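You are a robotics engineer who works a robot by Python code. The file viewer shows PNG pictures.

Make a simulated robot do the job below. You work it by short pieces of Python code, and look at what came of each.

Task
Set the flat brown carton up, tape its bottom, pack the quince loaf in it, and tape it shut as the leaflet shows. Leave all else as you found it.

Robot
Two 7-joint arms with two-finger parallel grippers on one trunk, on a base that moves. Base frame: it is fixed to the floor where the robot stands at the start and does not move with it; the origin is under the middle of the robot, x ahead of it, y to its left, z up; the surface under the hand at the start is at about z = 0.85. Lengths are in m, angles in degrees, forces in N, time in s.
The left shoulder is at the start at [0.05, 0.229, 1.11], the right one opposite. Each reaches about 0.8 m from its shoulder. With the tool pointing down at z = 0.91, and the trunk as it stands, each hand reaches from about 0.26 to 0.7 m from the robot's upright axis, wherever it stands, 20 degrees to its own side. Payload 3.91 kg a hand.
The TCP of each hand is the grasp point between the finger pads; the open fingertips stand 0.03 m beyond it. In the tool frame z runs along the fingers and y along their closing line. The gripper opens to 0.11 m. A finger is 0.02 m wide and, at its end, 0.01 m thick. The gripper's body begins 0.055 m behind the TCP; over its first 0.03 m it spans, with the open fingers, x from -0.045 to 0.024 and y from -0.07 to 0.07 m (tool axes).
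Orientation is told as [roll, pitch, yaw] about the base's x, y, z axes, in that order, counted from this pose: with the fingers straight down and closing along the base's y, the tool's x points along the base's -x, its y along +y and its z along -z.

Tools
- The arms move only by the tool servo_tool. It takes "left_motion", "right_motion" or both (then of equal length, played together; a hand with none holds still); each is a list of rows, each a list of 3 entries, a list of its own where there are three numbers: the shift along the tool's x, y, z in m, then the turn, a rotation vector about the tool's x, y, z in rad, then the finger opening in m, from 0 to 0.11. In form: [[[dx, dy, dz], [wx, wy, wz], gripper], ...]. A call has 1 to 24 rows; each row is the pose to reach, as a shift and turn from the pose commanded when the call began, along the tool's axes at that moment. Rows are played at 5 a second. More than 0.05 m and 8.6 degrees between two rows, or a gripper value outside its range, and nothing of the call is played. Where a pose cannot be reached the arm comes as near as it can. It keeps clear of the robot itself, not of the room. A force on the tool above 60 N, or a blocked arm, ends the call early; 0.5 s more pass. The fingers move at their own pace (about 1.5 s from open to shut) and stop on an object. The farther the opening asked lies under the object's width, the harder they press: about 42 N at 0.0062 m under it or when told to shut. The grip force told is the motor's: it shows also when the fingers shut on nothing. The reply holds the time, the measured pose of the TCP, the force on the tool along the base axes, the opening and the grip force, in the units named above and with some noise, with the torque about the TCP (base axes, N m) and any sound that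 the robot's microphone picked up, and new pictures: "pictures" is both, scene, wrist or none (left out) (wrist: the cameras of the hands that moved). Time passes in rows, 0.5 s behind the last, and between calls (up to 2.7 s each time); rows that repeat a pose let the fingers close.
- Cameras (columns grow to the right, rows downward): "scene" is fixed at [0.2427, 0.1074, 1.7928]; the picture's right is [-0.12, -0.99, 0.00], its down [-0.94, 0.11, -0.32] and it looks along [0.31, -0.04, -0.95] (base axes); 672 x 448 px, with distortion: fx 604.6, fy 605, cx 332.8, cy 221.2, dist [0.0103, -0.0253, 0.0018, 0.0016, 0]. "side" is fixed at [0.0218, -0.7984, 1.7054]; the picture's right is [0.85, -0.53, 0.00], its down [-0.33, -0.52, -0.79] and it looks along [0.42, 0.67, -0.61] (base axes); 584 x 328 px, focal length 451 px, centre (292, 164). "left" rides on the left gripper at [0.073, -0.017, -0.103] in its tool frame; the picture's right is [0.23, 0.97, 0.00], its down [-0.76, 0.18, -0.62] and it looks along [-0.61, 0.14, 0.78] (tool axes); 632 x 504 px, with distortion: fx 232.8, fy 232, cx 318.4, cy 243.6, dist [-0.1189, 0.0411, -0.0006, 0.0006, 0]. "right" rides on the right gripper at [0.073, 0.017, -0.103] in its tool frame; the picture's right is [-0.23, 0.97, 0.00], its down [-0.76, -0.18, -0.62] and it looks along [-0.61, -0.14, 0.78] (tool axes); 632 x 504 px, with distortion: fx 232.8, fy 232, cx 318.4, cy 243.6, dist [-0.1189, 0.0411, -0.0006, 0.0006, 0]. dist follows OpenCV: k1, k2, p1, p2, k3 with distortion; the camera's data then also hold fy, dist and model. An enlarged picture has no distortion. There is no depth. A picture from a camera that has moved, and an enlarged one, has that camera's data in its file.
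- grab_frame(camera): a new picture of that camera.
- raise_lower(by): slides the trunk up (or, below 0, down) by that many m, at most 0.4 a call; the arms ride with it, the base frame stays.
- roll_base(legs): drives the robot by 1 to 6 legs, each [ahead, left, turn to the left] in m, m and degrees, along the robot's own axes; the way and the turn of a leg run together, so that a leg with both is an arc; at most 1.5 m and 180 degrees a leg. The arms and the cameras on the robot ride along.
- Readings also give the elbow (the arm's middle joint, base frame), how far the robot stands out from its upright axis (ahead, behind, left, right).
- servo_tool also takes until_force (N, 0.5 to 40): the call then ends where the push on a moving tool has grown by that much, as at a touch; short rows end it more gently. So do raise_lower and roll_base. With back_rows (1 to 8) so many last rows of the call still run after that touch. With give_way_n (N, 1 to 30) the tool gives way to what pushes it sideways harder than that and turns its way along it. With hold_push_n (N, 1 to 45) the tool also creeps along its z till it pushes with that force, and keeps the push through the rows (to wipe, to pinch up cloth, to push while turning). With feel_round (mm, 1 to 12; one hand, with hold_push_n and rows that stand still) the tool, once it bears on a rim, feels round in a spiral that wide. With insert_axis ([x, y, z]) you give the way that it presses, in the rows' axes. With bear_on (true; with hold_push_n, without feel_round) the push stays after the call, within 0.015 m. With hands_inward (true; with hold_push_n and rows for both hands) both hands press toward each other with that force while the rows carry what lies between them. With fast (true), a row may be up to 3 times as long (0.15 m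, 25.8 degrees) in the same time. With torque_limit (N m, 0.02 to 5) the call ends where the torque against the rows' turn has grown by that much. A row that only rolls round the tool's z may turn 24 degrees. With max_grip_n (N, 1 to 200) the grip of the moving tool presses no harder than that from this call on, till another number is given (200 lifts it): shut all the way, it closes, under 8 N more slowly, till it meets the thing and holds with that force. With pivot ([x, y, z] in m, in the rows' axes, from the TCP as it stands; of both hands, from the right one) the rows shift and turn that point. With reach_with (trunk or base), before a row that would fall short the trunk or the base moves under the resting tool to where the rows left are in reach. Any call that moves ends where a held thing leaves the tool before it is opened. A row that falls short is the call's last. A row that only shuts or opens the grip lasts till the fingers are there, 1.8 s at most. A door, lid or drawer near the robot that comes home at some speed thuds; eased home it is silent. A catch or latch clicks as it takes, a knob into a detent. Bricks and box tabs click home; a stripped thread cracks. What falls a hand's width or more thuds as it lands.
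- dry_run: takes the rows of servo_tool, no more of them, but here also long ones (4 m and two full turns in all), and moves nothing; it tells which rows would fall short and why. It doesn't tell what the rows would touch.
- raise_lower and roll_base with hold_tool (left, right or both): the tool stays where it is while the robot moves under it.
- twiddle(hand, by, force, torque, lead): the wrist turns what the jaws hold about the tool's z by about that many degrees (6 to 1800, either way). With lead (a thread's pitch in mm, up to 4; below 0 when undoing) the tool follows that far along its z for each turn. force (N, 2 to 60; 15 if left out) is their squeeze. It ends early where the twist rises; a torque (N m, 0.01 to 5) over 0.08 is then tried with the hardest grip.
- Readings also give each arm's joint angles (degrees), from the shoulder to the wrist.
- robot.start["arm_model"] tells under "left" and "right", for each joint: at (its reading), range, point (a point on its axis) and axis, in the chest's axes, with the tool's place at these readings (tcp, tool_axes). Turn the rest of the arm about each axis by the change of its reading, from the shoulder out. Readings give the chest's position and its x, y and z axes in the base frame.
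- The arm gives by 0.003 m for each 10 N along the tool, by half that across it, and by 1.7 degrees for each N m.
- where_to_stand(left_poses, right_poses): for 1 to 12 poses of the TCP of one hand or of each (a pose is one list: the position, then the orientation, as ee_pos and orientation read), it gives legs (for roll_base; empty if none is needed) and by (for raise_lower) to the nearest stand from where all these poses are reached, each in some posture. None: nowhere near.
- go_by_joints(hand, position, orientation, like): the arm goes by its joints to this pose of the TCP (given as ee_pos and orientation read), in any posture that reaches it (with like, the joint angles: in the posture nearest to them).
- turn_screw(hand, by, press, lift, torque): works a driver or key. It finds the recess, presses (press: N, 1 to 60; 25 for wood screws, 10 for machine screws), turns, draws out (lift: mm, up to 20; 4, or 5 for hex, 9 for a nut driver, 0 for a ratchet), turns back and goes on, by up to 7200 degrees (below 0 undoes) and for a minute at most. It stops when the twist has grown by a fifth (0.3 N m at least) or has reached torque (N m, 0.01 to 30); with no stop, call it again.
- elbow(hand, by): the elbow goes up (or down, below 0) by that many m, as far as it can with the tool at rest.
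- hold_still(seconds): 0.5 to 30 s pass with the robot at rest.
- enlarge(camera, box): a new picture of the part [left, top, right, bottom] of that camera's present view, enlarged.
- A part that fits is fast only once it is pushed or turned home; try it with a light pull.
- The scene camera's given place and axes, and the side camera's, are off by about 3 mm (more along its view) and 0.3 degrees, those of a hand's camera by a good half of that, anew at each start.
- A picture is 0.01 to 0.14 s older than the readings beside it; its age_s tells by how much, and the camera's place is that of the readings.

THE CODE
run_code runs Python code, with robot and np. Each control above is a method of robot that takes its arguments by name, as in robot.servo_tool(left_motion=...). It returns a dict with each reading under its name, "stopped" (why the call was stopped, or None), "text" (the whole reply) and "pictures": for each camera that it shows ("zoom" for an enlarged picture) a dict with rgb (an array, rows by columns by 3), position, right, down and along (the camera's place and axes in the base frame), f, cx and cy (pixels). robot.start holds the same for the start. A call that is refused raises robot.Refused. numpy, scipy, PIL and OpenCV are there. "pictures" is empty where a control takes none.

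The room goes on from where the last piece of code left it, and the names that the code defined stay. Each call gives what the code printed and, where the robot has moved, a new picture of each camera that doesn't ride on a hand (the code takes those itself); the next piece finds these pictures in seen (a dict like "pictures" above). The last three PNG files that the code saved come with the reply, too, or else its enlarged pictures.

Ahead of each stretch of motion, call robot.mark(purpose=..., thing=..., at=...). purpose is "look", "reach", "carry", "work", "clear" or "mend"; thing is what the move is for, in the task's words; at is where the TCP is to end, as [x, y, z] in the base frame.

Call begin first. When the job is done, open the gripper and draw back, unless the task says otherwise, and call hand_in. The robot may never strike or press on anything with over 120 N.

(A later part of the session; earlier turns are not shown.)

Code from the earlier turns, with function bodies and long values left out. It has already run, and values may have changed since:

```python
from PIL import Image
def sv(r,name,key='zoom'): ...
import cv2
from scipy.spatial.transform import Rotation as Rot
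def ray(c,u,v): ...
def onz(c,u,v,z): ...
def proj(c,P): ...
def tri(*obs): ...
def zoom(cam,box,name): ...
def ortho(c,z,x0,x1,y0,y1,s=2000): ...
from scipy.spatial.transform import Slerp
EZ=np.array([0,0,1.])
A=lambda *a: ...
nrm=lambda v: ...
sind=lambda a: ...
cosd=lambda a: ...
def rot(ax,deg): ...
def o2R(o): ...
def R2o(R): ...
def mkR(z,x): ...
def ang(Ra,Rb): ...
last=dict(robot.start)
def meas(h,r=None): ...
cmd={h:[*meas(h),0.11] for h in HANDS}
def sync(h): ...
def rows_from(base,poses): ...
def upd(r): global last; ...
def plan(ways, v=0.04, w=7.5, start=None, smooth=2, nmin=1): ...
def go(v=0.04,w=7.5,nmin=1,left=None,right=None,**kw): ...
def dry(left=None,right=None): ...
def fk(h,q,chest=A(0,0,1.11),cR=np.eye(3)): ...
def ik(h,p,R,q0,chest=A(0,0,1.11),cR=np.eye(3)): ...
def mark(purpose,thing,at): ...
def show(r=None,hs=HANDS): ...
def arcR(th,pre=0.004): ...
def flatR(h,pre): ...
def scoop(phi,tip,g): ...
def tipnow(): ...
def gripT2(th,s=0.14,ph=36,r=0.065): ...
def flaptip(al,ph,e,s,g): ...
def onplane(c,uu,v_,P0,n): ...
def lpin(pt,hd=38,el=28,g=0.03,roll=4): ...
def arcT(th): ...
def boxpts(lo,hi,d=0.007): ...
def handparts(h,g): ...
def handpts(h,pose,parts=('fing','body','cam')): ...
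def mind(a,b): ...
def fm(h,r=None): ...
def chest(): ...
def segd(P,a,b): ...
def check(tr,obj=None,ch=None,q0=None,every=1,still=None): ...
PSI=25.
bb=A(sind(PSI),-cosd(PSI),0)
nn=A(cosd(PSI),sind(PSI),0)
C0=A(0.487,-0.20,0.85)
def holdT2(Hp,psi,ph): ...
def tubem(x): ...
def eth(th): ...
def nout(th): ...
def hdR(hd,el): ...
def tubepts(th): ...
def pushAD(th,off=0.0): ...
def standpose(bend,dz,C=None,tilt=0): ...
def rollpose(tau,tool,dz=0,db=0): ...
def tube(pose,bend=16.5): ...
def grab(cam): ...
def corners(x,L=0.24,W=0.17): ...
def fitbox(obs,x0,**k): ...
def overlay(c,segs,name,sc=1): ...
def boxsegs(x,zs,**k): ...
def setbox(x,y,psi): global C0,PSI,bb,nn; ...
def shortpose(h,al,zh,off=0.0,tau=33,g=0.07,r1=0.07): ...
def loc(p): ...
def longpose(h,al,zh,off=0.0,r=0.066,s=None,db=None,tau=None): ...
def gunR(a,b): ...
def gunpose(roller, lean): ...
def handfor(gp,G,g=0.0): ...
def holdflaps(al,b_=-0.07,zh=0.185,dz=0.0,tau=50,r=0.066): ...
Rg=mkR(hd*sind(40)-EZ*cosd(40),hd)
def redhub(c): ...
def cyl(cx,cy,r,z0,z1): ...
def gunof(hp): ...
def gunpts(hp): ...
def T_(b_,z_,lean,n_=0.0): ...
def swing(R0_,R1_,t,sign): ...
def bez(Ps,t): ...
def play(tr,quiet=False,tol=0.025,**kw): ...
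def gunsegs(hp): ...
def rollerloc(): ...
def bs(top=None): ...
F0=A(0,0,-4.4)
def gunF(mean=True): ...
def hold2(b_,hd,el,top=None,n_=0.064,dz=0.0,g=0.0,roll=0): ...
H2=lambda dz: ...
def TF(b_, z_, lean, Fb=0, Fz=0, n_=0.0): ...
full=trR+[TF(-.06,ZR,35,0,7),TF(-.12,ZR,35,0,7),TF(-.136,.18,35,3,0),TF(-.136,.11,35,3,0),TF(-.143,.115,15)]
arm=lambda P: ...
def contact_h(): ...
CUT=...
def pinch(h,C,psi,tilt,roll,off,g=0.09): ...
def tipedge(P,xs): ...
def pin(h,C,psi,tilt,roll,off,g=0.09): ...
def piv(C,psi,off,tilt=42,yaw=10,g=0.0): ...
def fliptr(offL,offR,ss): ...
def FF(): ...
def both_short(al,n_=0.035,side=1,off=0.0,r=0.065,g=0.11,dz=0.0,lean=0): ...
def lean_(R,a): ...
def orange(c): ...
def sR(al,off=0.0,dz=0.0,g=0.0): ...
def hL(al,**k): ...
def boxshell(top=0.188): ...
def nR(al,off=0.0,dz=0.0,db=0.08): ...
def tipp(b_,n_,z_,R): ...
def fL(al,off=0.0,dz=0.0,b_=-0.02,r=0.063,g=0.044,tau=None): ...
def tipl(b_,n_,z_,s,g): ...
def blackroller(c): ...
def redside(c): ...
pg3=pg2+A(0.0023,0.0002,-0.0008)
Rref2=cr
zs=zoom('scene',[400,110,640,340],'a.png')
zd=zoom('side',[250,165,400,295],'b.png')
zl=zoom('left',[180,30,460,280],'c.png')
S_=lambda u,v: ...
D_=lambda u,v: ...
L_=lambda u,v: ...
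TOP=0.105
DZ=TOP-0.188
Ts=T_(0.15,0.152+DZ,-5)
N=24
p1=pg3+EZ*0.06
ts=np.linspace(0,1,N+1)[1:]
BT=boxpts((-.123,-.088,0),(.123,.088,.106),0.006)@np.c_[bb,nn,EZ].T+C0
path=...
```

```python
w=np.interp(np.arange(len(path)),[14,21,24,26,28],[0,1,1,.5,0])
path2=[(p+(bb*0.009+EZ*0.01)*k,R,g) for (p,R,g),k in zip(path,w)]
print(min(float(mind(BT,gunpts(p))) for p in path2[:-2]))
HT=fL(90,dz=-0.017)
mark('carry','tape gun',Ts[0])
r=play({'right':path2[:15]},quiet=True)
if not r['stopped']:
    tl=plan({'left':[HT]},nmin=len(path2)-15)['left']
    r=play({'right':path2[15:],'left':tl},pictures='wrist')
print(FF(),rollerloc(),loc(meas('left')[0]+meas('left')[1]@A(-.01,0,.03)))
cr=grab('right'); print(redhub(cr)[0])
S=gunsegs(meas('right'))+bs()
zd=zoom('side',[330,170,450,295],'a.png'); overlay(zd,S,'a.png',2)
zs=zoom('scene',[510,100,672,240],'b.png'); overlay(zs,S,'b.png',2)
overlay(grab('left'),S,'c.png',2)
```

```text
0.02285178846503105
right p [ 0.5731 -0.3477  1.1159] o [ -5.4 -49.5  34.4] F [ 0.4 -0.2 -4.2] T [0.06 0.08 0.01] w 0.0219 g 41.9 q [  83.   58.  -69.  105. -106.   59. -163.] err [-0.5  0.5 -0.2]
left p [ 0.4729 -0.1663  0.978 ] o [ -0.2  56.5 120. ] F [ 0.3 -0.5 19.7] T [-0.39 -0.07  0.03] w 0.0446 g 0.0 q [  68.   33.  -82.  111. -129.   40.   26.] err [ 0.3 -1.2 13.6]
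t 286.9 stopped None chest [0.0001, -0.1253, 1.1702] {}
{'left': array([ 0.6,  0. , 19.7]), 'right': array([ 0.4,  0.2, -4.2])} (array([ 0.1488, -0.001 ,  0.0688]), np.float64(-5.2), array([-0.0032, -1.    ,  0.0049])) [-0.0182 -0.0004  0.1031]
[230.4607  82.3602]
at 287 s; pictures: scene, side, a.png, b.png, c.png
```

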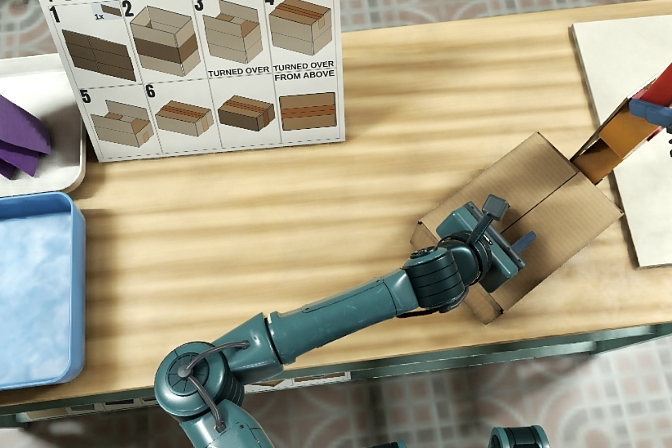

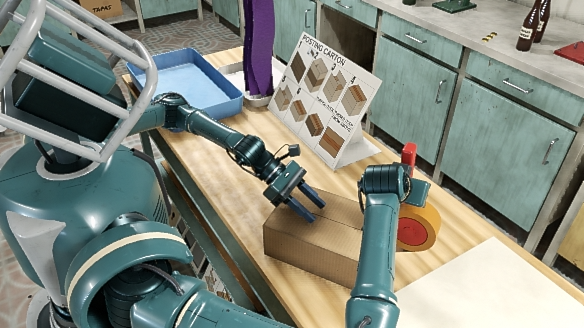

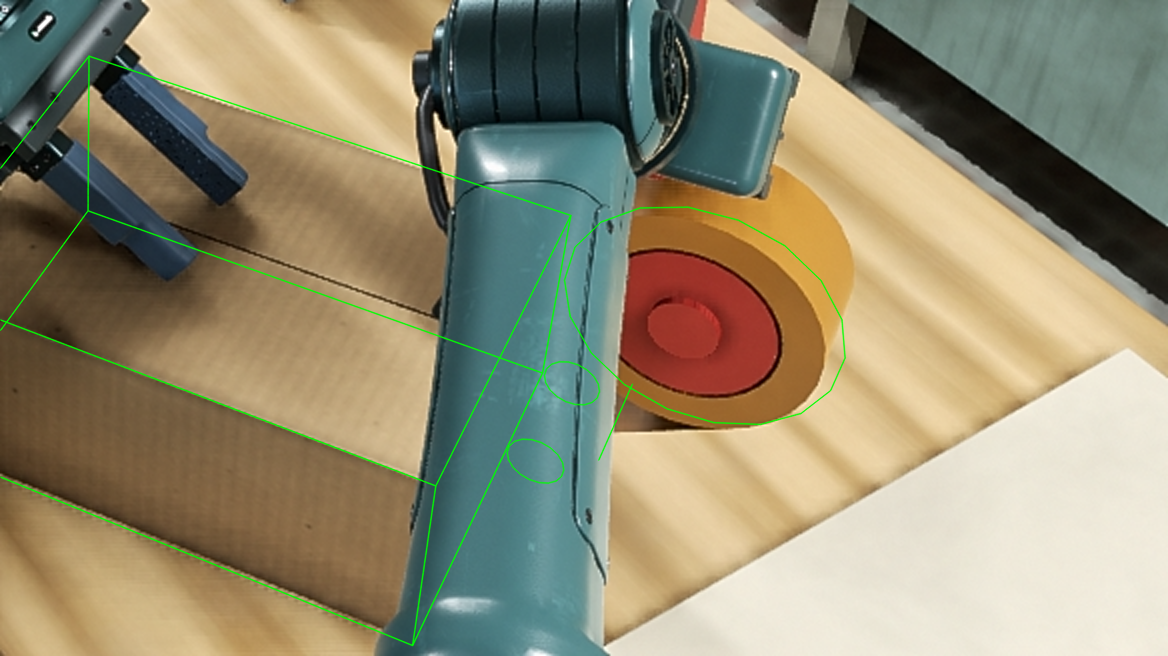

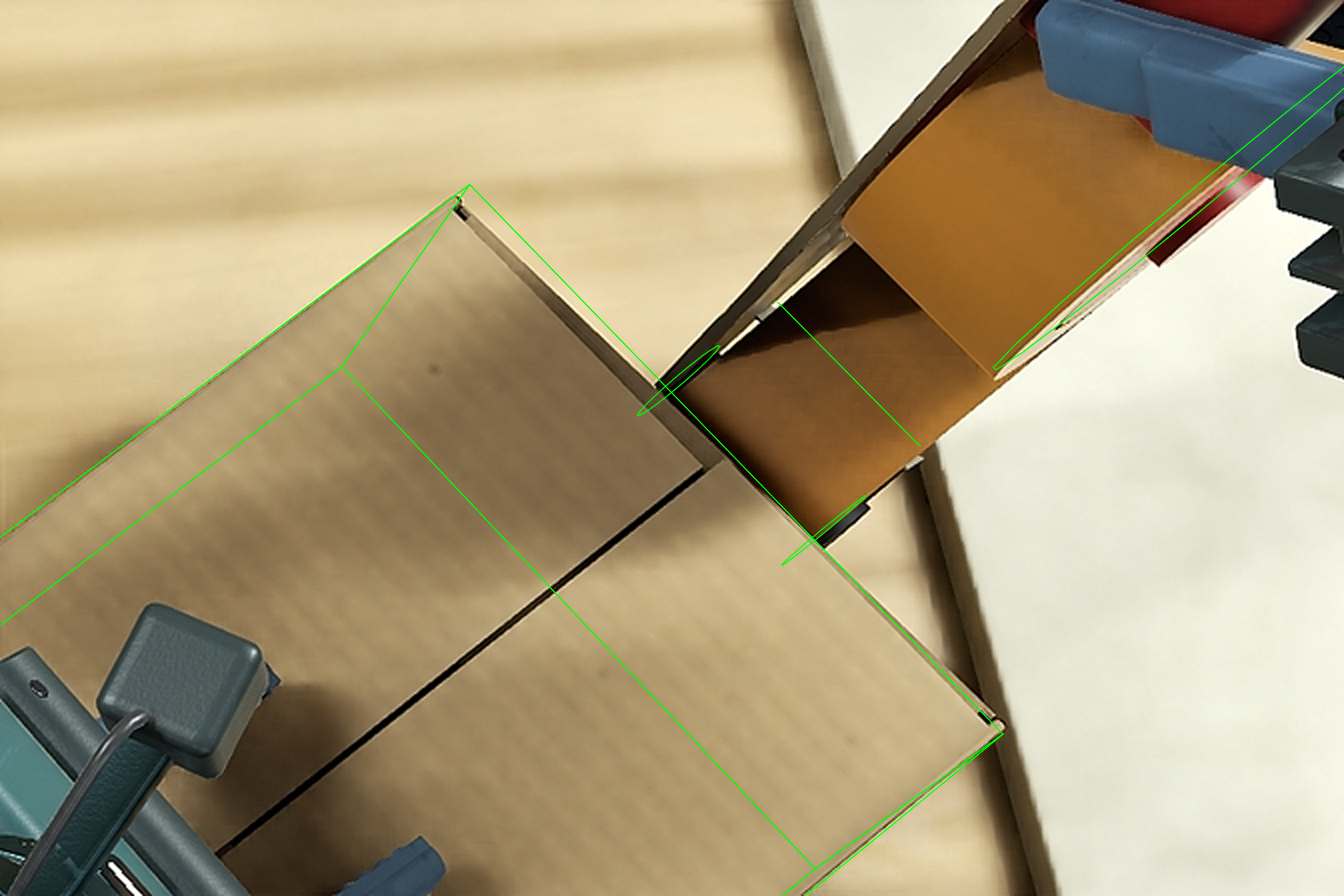

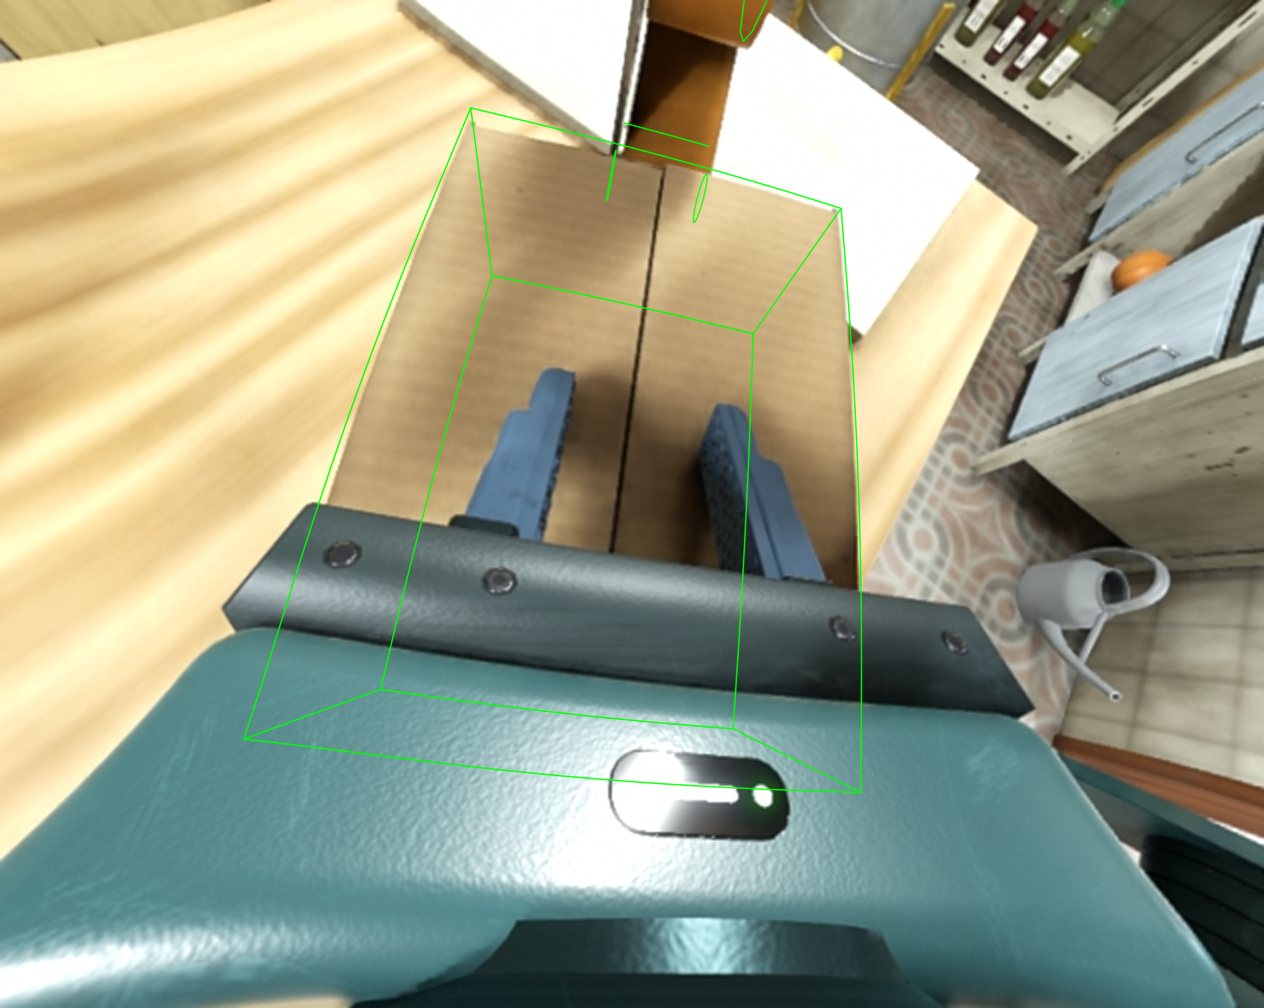

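```python
cr=grab('right')
def edges(c): return cv2.Canny(cv2.GaussianBlur(cv2.resize(np.ascontiguousarray(c['rgb'][:290,130:400]),None,fx=3,fy=3,interpolation=cv2.INTER_CUBIC),(5,5),1.2),25,60)
im=cv2.resize(np.ascontiguousarray(cr['rgb'][:290,130:400]),None,fx=3,fy=3,interpolation=cv2.INTER_CUBIC); im[edges(Rref2)>0]=(0,255,0)
Image.fromarray(im).save('c.png')
print([ (loc(gunof(p)[0]).round(4).tolist(), round(float(np.degrees(np.arctan2(gunof(p)[1][:,0]@bb,-gunof(p)[1][2,0]))))) for p in full] if not isinstance(full[0][0],float) else full)
```

```text
[([0.0476, -0.0114, 0.1952], 4), ([0.045, -0.0113, 0.1955], 10), ([0.0428, -0.0113, 0.1956], 16), ([0.0407, -0.0112, 0.1953], 22), ([0.0383, -0.0112, 0.195], 28), ([0.0352, -0.0111, 0.1948], 33), ([0.0291, -0.011, 0.1945], 35), ([0.0201, -0.0109, 0.1945], 35), ([0.0091, -0.0107, 0.1945], 35), ([-0.0019, -0.0105, 0.1945], 35), ([-0.0129, -0.0103, 0.1945], 35), ([-0.0129, -0.0103, 0.1945], 35), ([-0.0129, -0.0103, 0.1945], 35), ([-0.0727, -0.0092, 0.195], 35), ([-0.1326, -0.0081, 0.195], 35), ([-0.1489, -0.0078, 0.1804], 35), ([-0.1489, -0.0078, 0.1104], 35), ([-0.1521, -0.0078, 0.1169], 15)]
at 287 s; pictures: c.png
```

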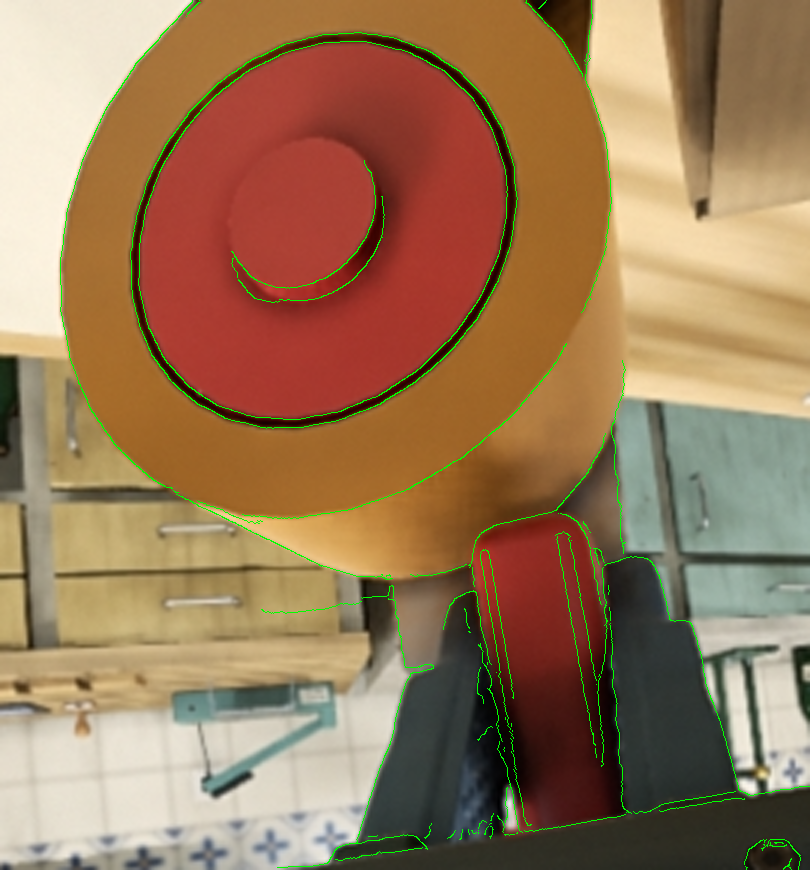

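```python
NO=0.0025
def TT(b_,z_,lean,Fb,Fz,db=0.0): return TF(b_+db,z_+DZ,lean,Fb,Fz,NO)
P0_=TT(.1345,.152,-5,6,0)
mark('work','tape on the carton top',P0_[0])
r=go(right=[P0_],v=0.007,pictures='wrist'); print(gunF(),rollerloc(),FF(),contact_h()); print([l for l in r['text'].split('\n') if 'sound' in l.lower() or 'heard' in l.lower()])
```

```text
right p [ 0.5642 -0.3281  1.1171] o [ -9.5 -49.3  37.3] F [ 3.6 -5.4 -4. ] T [-1.03 -0.59  0.05] w 0.0219 g 41.7 q [  86.   57.  -72.  108. -111.   60. -158.] err [ 1.4 -3.  -1.5]
t 288.0 stopped None chest [-0.0002, -0.126, 1.1715] {'heard': 'rip'}
[6.4801 0.3577 0.4   ] (array([0.1366, 0.0015, 0.0693]), np.float64(-2.5), array([-0.0071, -1.    ,  0.0038])) {'left': array([-0.7,  0.9, 20.9]), 'right': array([ 6.5,  0.4, -4. ])} torque about n -1.29, if at roller -1.28
['heard: rip']
at 288 s; pictures: scene, side
```

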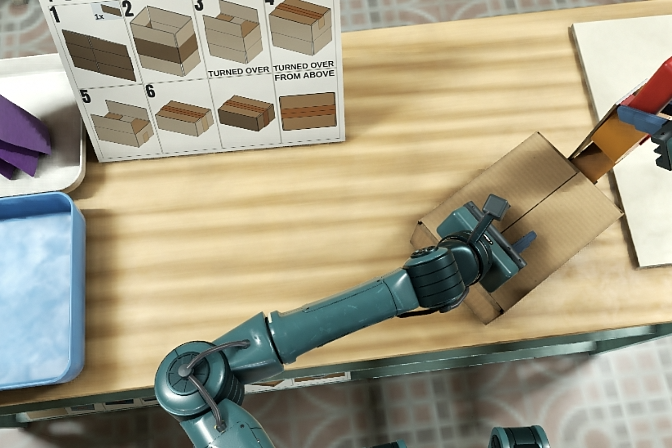

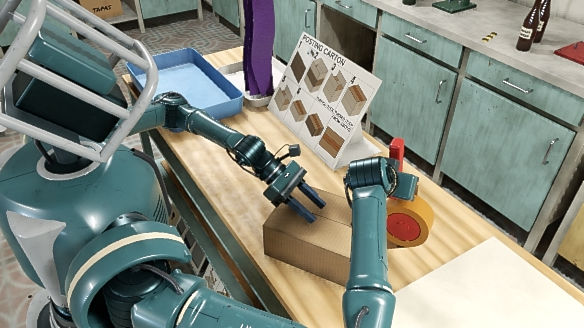

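```python
UP=[(.1345,z,-5,6,0) for z in (.158,.164,.170,.176)]+[(.1345,.182,-5,6,.6),(.134,.187,-4,6.3,3.5),(.1315,.192,-2,6,6),(.128,.196,1,5,7.5),(.1235,.199,4,3.2,9),(.119,.2,7,1.3,9.5)]+[(b,.2,l,0,9) for b,l in zip(np.linspace(.112,.06,8),np.linspace(8,10,8))]
tA={'right':[TT(*a) for a in UP]}
q=check(tA,obj=lambda i:gunpts(tA['right'][i]),every=3)
H2=hold2(-0.08,45,36,TOP,n_=0.066,dz=-0.012)
c_=cmd['left']; Rs=Slerp([0,1],Rot.from_matrix([c_[1],H2[1]]))
def tipl(b_,n_,z_,s,g): R=Rs(s).as_matrix(); return (C0+bb*b_+nn*n_+EZ*z_-R@A(-0.01,0,0.03),R,g)
wL=[tipl(-.021,.001,.108,0,.044),tipl(-.04,.018,.122,.3,.03),tipl(-.075,.06,.12,.9,0.0),tipl(-.08,.066,.108,1,0.0),H2]
tB=plan({'left':wL},v=0.012); nB=len(tB['left'])
tB['right']=[TT(b,.2,10,0,f) for b,f in zip(np.linspace(.06,.048,nB),np.interp(range(nB),[0,1],[11,12]))]
q=check(tB,obj=lambda i:gunpts(tB['right'][i]),q0=q,every=3)
bsq=np.linspace(.04,-.116,17)
TOPR=[(b,.2,np.interp(-b,[-.048,.02,.1],[10,33,41]),0,np.interp(-b,[-.048,.05],[11,9])) for b in bsq]
COR=[(-.122,.199,41,0,8.5),(-.126,.2,41,-1,7.5),(-.1305,.1985,41,-3,6.5),(-.134,.195,41,-4.5,5),(-.1365,.190,41,-5.5,2.5),(-.137,.184,41,-6,.5),(-.136,.178,41,-7,0)]
WALL=[(-.1345,z,41,-8,0) for z in np.linspace(.171,.123,8)]
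tC={'right':[TT(*a) for a in TOPR+COR+WALL+CUT]}
q=check(tC,obj=lambda i:gunpts(tC['right'][i]),q0=q,every=3,still={'left':H2})
```

```text
0 hh 0.148 Lh-Rarm 0.237 Rh-Larm 0.234 aa 0.306 | obj-Lh 0.184 -Larm 0.270 -Rarm 0.090 r [87, 57, -72, 108, -108, 59, -158] e0
 3 hh 0.154 Lh-Rarm 0.246 Rh-Larm 0.239 aa 0.314 | obj-Lh 0.182 -Larm 0.269 -Rarm 0.090 r [91, 57, -74, 107, -105, 60, -158] e0
 6 hh 0.146 Lh-Rarm 0.241 Rh-Larm 0.229 aa 0.305 | obj-Lh 0.171 -Larm 0.260 -Rarm 0.090 r [96, 55, -77, 108, -107, 62, -156] e0
 9 hh 0.114 Lh-Rarm 0.212 Rh-Larm 0.191 aa 0.264 | obj-Lh 0.142 -Larm 0.236 -Rarm 0.090 r [100, 51, -82, 115, -116, 67, -148] e0
12 hh 0.098 Lh-Rarm 0.198 Rh-Larm 0.168 aa 0.243 | obj-Lh 0.118 -Larm 0.212 -Rarm 0.090 r [103, 49, -85, 117, -118, 69, -143] e0
15 hh 0.084 Lh-Rarm 0.185 Rh-Larm 0.146 aa 0.225 | obj-Lh 0.094 -Larm 0.188 -Rarm 0.090 r [105, 45, -87, 119, -120, 71, -138] e0
17 hh 0.076 Lh-Rarm 0.178 Rh-Larm 0.131 aa 0.214 | obj-Lh 0.077 -Larm 0.172 -Rarm 0.090 r [107, 43, -88, 120, -120, 73, -135] e0
 0 hh 0.068 Lh-Rarm 0.170 Rh-Larm 0.125 aa 0.206 | obj-Lh 0.075 -Larm 0.170 -Rarm 0.090 l [67, 33, -80, 111, -129, 42, 25] e0 r [107, 43, -88, 121, -120, 72, -135] e0
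 3 hh 0.075 Lh-Rarm 0.181 Rh-Larm 0.136 aa 0.227 | obj-Lh 0.080 -Larm 0.174 -Rarm 0.090 l [71, 37, -79, 106, -99, 39, -6] e0 r [108, 42, -90, 121, -120, 72, -134] e0
 6 hh 0.101 Lh-Rarm 0.209 Rh-Larm 0.170 aa 0.273 | obj-Lh 0.096 -Larm 0.190 -Rarm 0.090 l [67, 36, -70, 94, -73, 53, -44] e0 r [109, 42, -91, 121, -120, 72, -133] e0
 9 hh 0.125 Lh-Rarm 0.240 Rh-Larm 0.208 aa 0.316 | obj-Lh 0.116 -Larm 0.210 -Rarm 0.090 l [68, 32, -67, 78, -63, 71, -67] e0 r [110, 42, -92, 121, -120, 71, -132] e0
11 hh 0.130 Lh-Rarm 0.254 Rh-Larm 0.221 aa 0.330 | obj-Lh 0.120 -Larm 0.215 -Rarm 0.090 l [66, 30, -67, 74, -62, 73, -72] e0 r [111, 41, -92, 121, -120, 71, -131] e0
 0 hh 0.118 Lh-Rarm 0.247 Rh-Larm 0.210 aa 0.320 | obj-Lh 0.108 -Larm 0.202 -Rarm 0.090 r [112, 38, -93, 122, -122, 74, -129] e0
 3 hh 0.077 Lh-Rarm 0.233 Rh-Larm 0.167 aa 0.259 | obj-Lh 0.068 -Larm 0.158 -Rarm 0.090 r [116, 23, -97, 124, -126, 84, -120] e0
 6 hh 0.068 Lh-Rarm 0.237 Rh-Larm 0.133 aa 0.176 | obj-Lh 0.059 -Larm 0.125 -Rarm 0.090 r [120, 7, -102, 121, -125, 92, -113] e0
 9 hh 0.082 Lh-Rarm 0.237 Rh-Larm 0.117 aa 0.131 | obj-Lh 0.046 -Larm 0.108 -Rarm 0.090 r [124, -3, -104, 117, -121, 93, -109] e0
12 hh 0.075 Lh-Rarm 0.243 Rh-Larm 0.082 aa 0.088 | obj-Lh 0.024 -Larm 0.093 -Rarm 0.090 r [126, -12, -104, 112, -117, 94, -107] e0
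15 hh 0.082 Lh-Rarm 0.254 Rh-Larm 0.042 aa 0.049 | obj-Lh 0.020 -Larm 0.078 -Rarm 0.090 r [126, -19, -103, 107, -116, 97, -108] e0
18 hh 0.091 Lh-Rarm 0.261 Rh-Larm 0.026 aa 0.032 | obj-Lh 0.020 -Larm 0.071 -Rarm 0.090 r [124, -22, -101, 104, -116, 100, -109] e0
21 hh 0.091 Lh-Rarm 0.260 Rh-Larm 0.023 aa 0.029 | obj-Lh 0.020 -Larm 0.070 -Rarm 0.090 r [124, -22, -101, 104, -117, 100, -109] e0
24 hh 0.082 Lh-Rarm 0.250 Rh-Larm 0.024 aa 0.031 | obj-Lh 0.020 -Larm 0.070 -Rarm 0.090 r [121, -22, -103, 105, -119, 101, -108] e0
27 hh 0.074 Lh-Rarm 0.238 Rh-Larm 0.021 aa 0.029 | obj-Lh 0.020 -Larm 0.067 -Rarm 0.090 r [117, -23, -104, 105, -123, 102, -107] e0
30 hh 0.070 Lh-Rarm 0.225 Rh-Larm 0.020 aa 0.029 | obj-Lh 0.025 -Larm 0.059 -Rarm 0.090 r [111, -23, -106, 104, -127, 105, -107] e0
33 hh 0.058 Lh-Rarm 0.226 Rh-Larm 0.059 aa 0.065 | obj-Lh 0.020 -Larm 0.079 -Rarm 0.090 r [112, -15, -104, 110, -127, 100, -104] e0
36 hh 0.057 Lh-Rarm 0.229 Rh-Larm 0.094 aa 0.099 | obj-Lh 0.020 -Larm 0.087 -Rarm 0.090 r [115, -8, -103, 114, -125, 93, -100] e0
37 hh 0.057 Lh-Rarm 0.229 Rh-Larm 0.094 aa 0.099 | obj-Lh 0.020 -Larm 0.087 -Rarm 0.090 r [116, -9, -103, 114, -124, 93, -100] e0
at 288 s; pictures: none, as the robot has not moved
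```

```python
mark('work','tape on the carton top',tA['right'][-1][0])
r=play(tA,pictures='wrist'); print(gunF(),rollerloc(),FF(),contact_h())
zl=zoom('left',[180,0,460,280],'c.png'); zs=zoom('scene',[480,110,672,280],'b.png'); Image.fromarray(grab('right')['rgb']).save('a.png')
```

```text
right p [ 0.5003 -0.2213  1.1612] o [-28.4 -46.4  51.7] F [0.  0.1 4.3] T [-0.14 -0.06 -0.05] w 0.0219 g 41.6 q [  95.   42.  -75.  121. -124.   81. -140.] err [-2.6  2.2  2. ]
t 292.0 stopped None chest [-0.0016, -0.1254, 1.1704] {'heard': 'rip, rip'}
[-0.0861  0.0508  8.7   ] (array([0.0568, 0.0017, 0.1159]), np.float64(10.5), array([-0.0016, -1.    , -0.002 ])) {'left': array([ 0.7,  0. , 19.5]), 'right': array([-0.1,  0.1,  4.3])} torque about n -0.32, if at roller -0.27
at 292 s; pictures: scene, side, c.png, b.png, a.png
```

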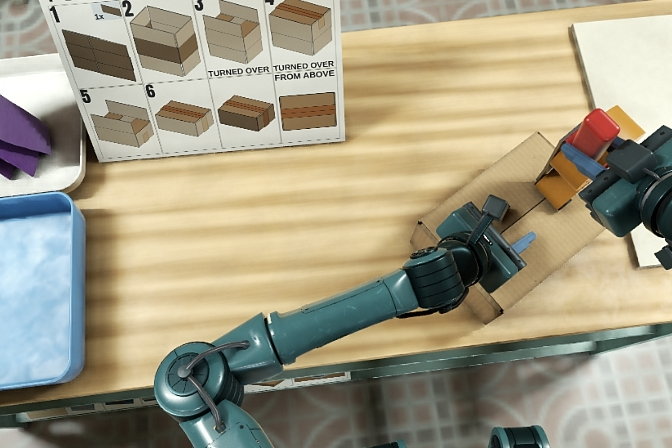

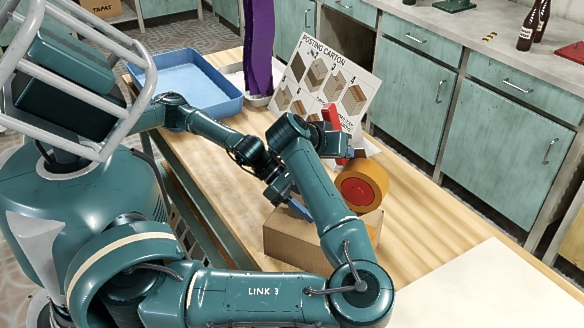

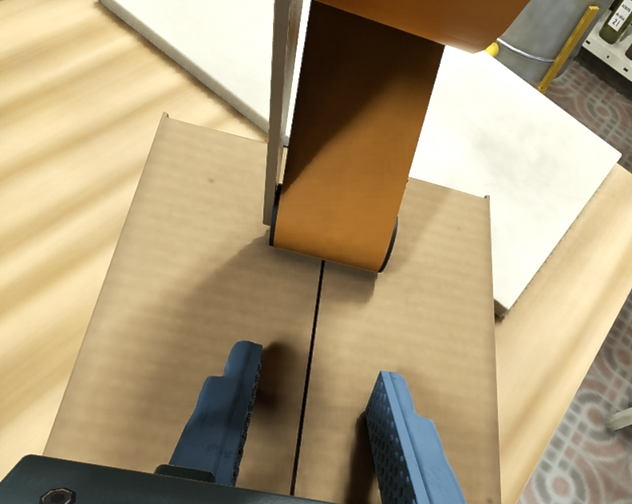

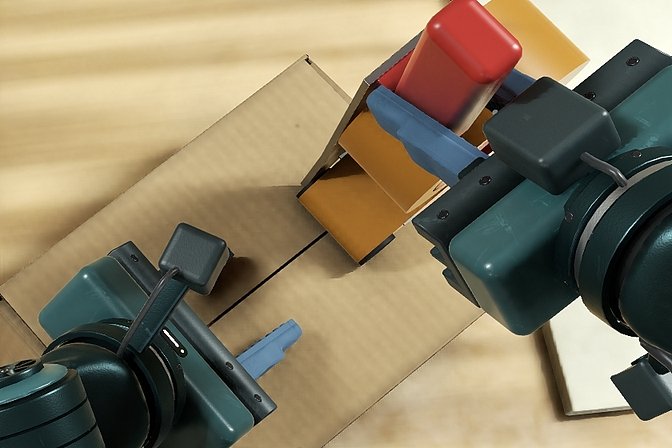

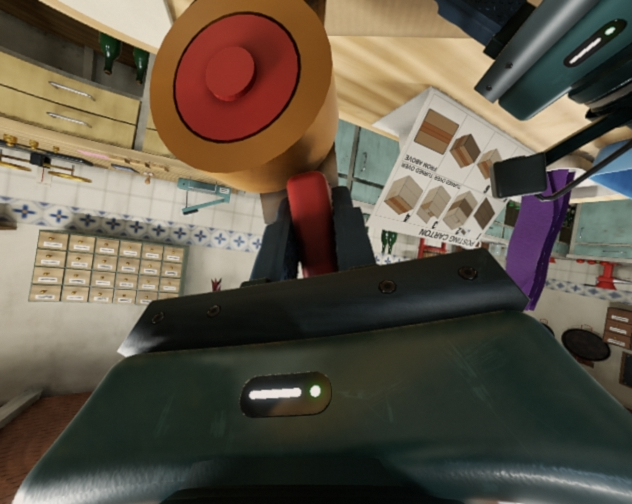

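```python
mark('reach','carton (to steady it)',H2[0])
r=play(tB,pictures='wrist'); print(gunF(),rollerloc(),FF(),contact_h(),loc(meas('left')[0]+meas('left')[1]@A(-.01,0,.03)))
overlay(r['pictures']['left'],bs(),'c.png',2); zs=zoom('scene',[400,110,672,330],'b.png'); zd=zoom('side',[250,150,410,295],'a.png')
dry(right=tC['right'][1::2])
```

```text
left p [ 0.5132 -0.0783  0.9791] o [-0.1 54.7 75.4] F [ 0.3  0.6 15.6] T [-0.25  0.09  0.03] w 0.0001 g 32.3 q [ 70.  31. -72.  74. -57.  71. -73.] err [ 0.   0.  10.4]
right p [ 0.4953 -0.2107  1.1615] o [-29.1 -46.6  52.1] F [ 0.8 -1.4  7.7] T [-0.32 -0.25  0.  ] w 0.0219 g 42.0 q [  96.   40.  -75.  121. -125.   82. -138.] err [-1.2  2.   4.1]
t 294.9 stopped None chest [-0.0016, -0.1256, 1.1705] {'heard': 'rip'}
[ 1.6123 -0.0221 12.1   ] (array([0.0464, 0.004 , 0.1165]), np.float64(10.9), array([-0.0035, -1.    , -0.0083])) {'left': array([-0.4,  0.6, 15.6]), 'right': array([ 1.6, -0. ,  7.7])} torque about n -0.57, if at roller -0.73 [-0.0798  0.0658  0.1036]
every row is in reach
at 295 s; pictures: scene, side, c.png, b.png, a.png
```

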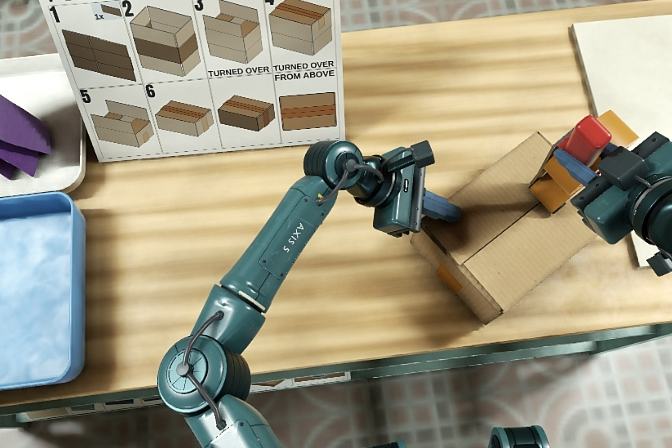

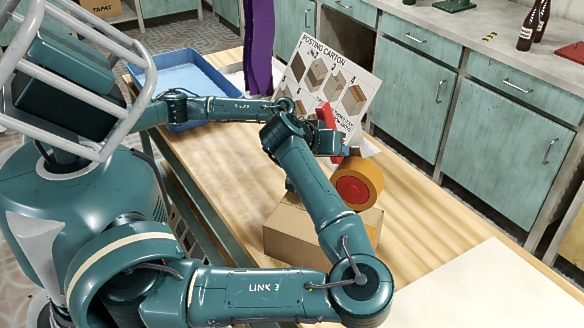

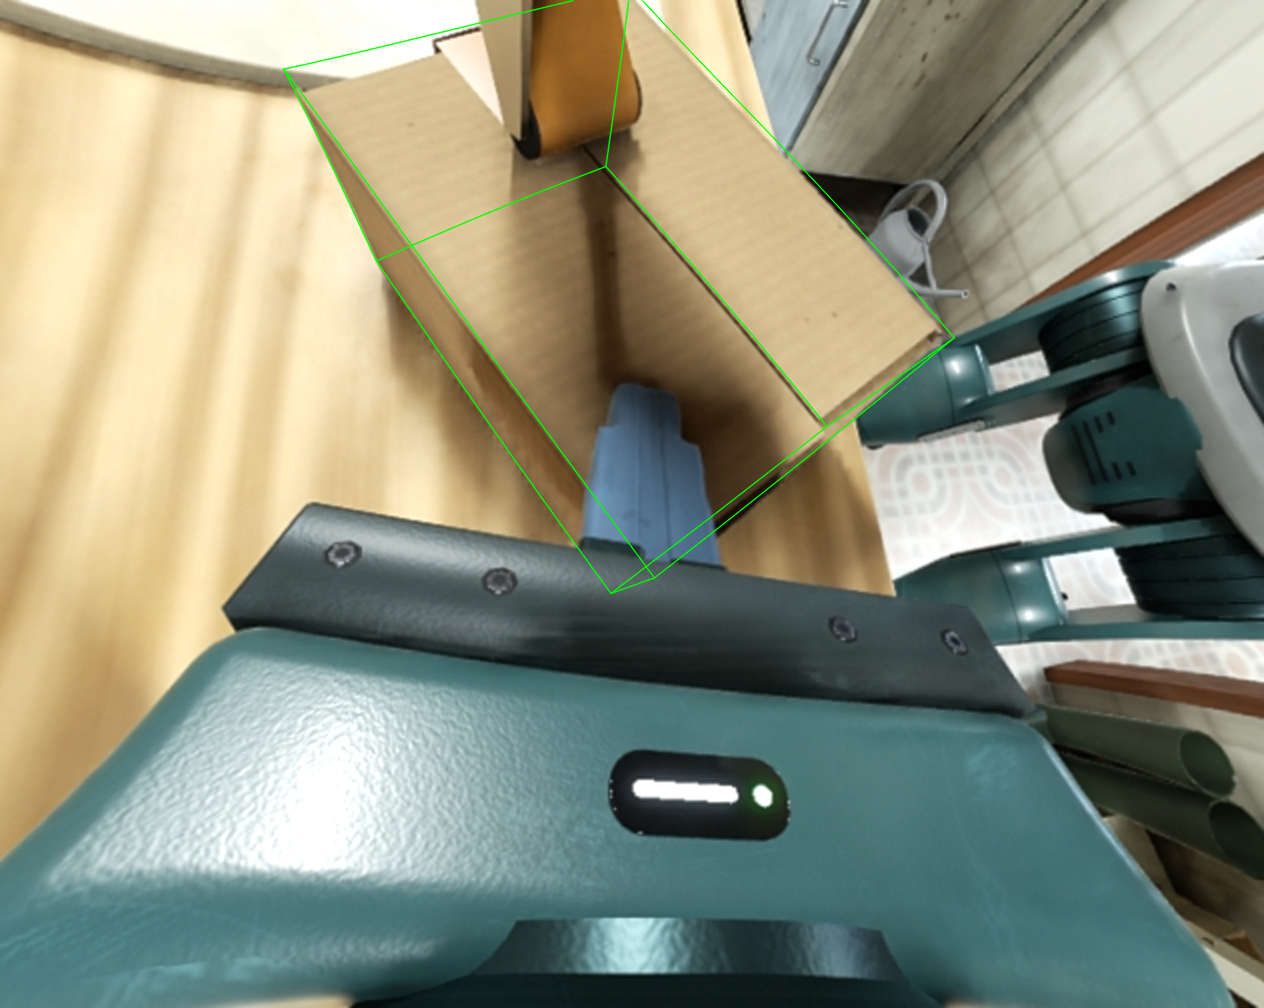

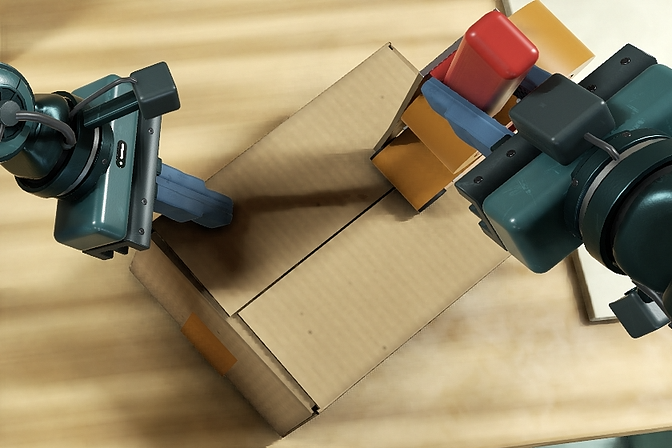

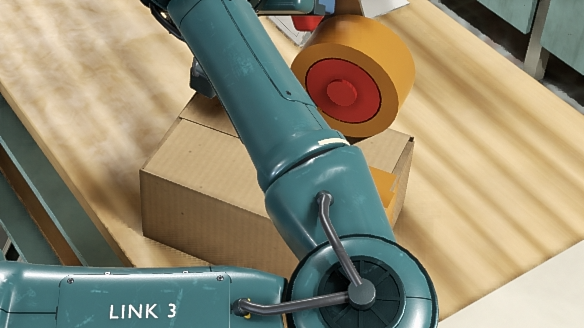

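```python
mark('work','tape on the carton top',tC['right'][31][0])
r=play({'right':tC['right'][:16]},pictures='wrist'); print(gunF(),rollerloc(),FF(),contact_h())
cl=grab('left'); overlay(cl,bs()+gunsegs(meas('right')),'c.png',2); Image.fromarray(grab('right')['rgb']).save('b.png'); zd=zoom('side',[220,120,410,295],'a.png')
dry(right=tC['right'][16:])
```

```text
right p [0.3676 0.0065 1.1124] o [-63.4 -28.4  73.5] F [ 0.7 -0.6  5.4] T [-0.87 -0.53  0.03] w 0.0219 g 42.1 q [ 119.  -18. -100.  106. -122.  104. -112.] err [-0.3  1.1  1.4]
t 298.6 stopped None chest [-0.0015, -0.1257, 1.1704] {'heard': 'rip, rip, rip'}
[0.8724 0.2982 9.8   ] (array([-0.1065,  0.0031,  0.116 ]), np.float64(43.2), array([-0.0024, -1.    , -0.004 ])) {'left': array([-0.5, -0.6, 15.5]), 'right': array([0.9, 0.3, 5.4])} torque about n -1.30, if at roller -1.44
every row is in reach
at 299 s; pictures: scene, side, c.png, b.png, a.png
```

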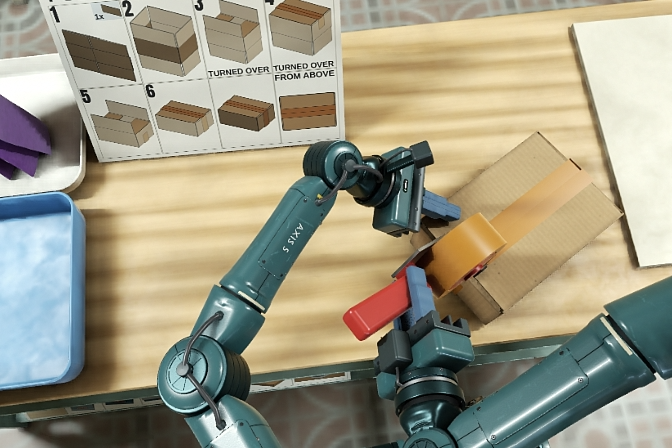

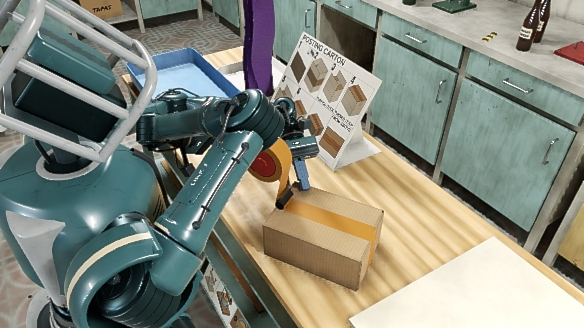

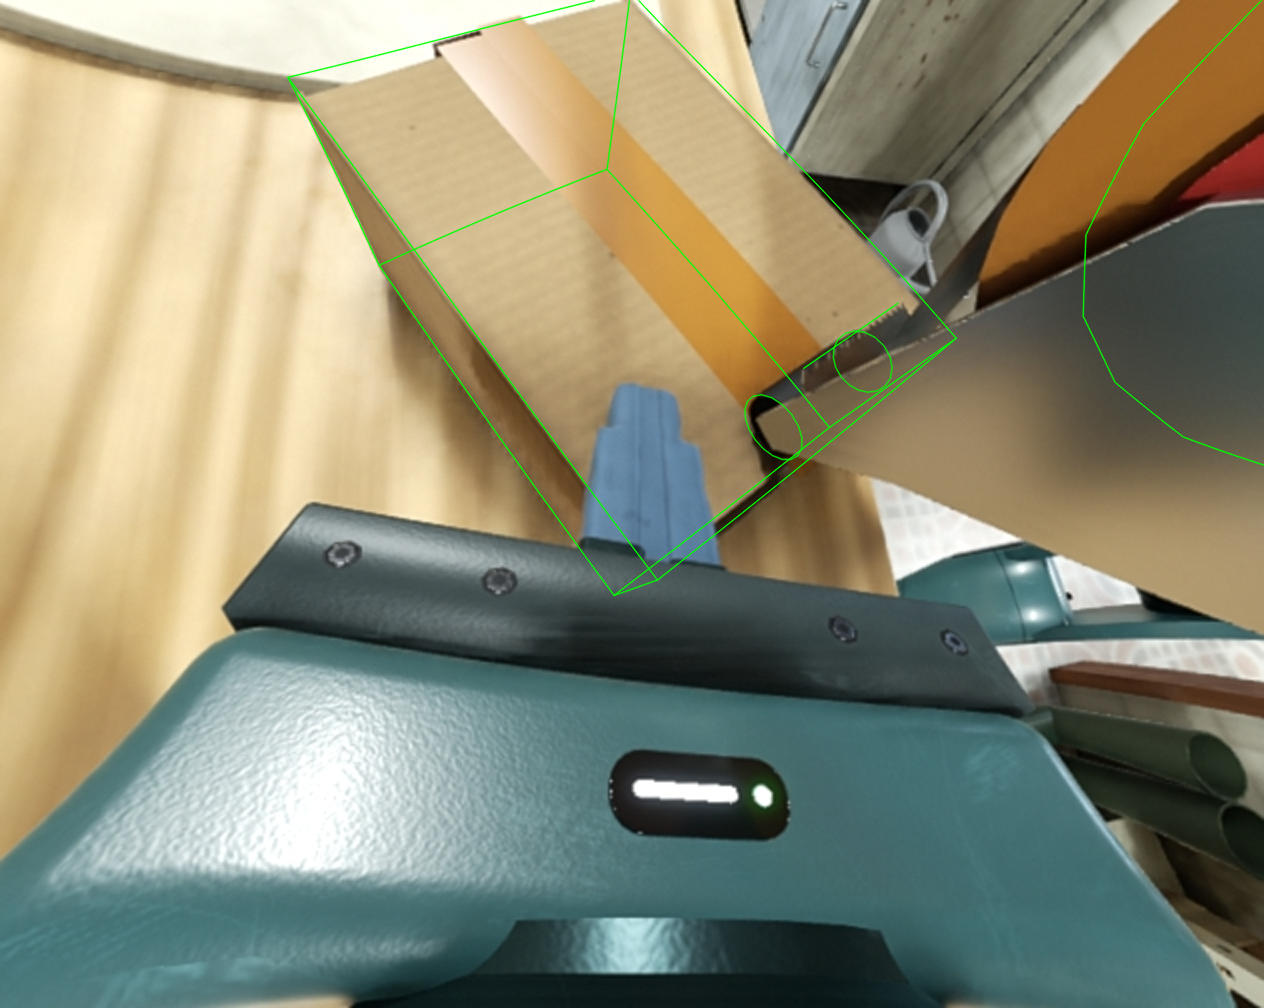

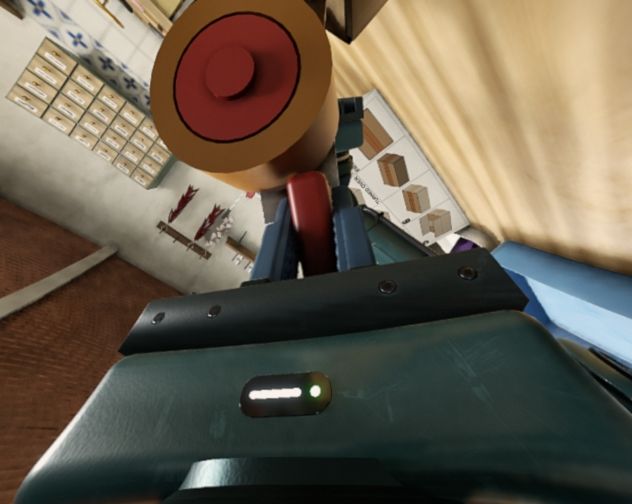

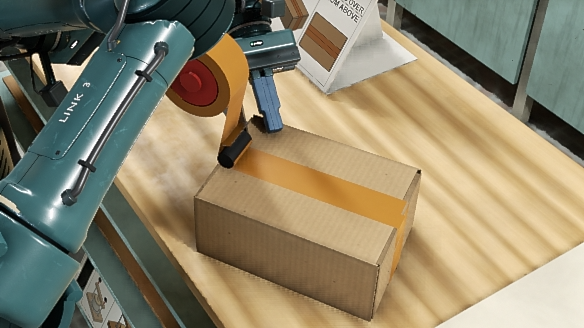

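```python
seq=[TT(*TOPR[-1])]+[TT(*a,db=-0.0012) for a in COR]+[TT(*a,db=-0.0008) for a in WALL]
r=play({'right':seq},pictures='wrist'); print(gunF(),rollerloc(),FF(),contact_h())
cl=grab('left'); overlay(cl,bs()+gunsegs(meas('right')),'c.png',2); zs=zoom('scene',[330,170,560,370],'b.png'); zd=zoom('side',[220,120,410,295],'a.png')
```

```text
right p [0.3577 0.0218 1.0469] o [-60.  -30.4  72.1] F [-2.9  4.2 -3.1] T [0.89 0.52 0.11] w 0.0219 g 41.8 q [ 109.  -23. -106.  104. -129.  105. -107.] err [-2.7  3.7 -0.7]
t 302.2 stopped None chest [-0.0012, -0.1246, 1.172] {'heard': 'rip, snap, rip'}
[-5.0909 -0.3644  1.3   ] (array([-0.134 ,  0.0016,  0.0425]), np.float64(39.7), array([ 0.0023, -1.    ,  0.0049])) {'left': array([-0. ,  0.1, 15.5]), 'right': array([-5.1, -0.4, -3.1])} torque about n 0.75, if at roller 0.62
at 302 s; pictures: scene, side, c.png, b.png, a.png
```

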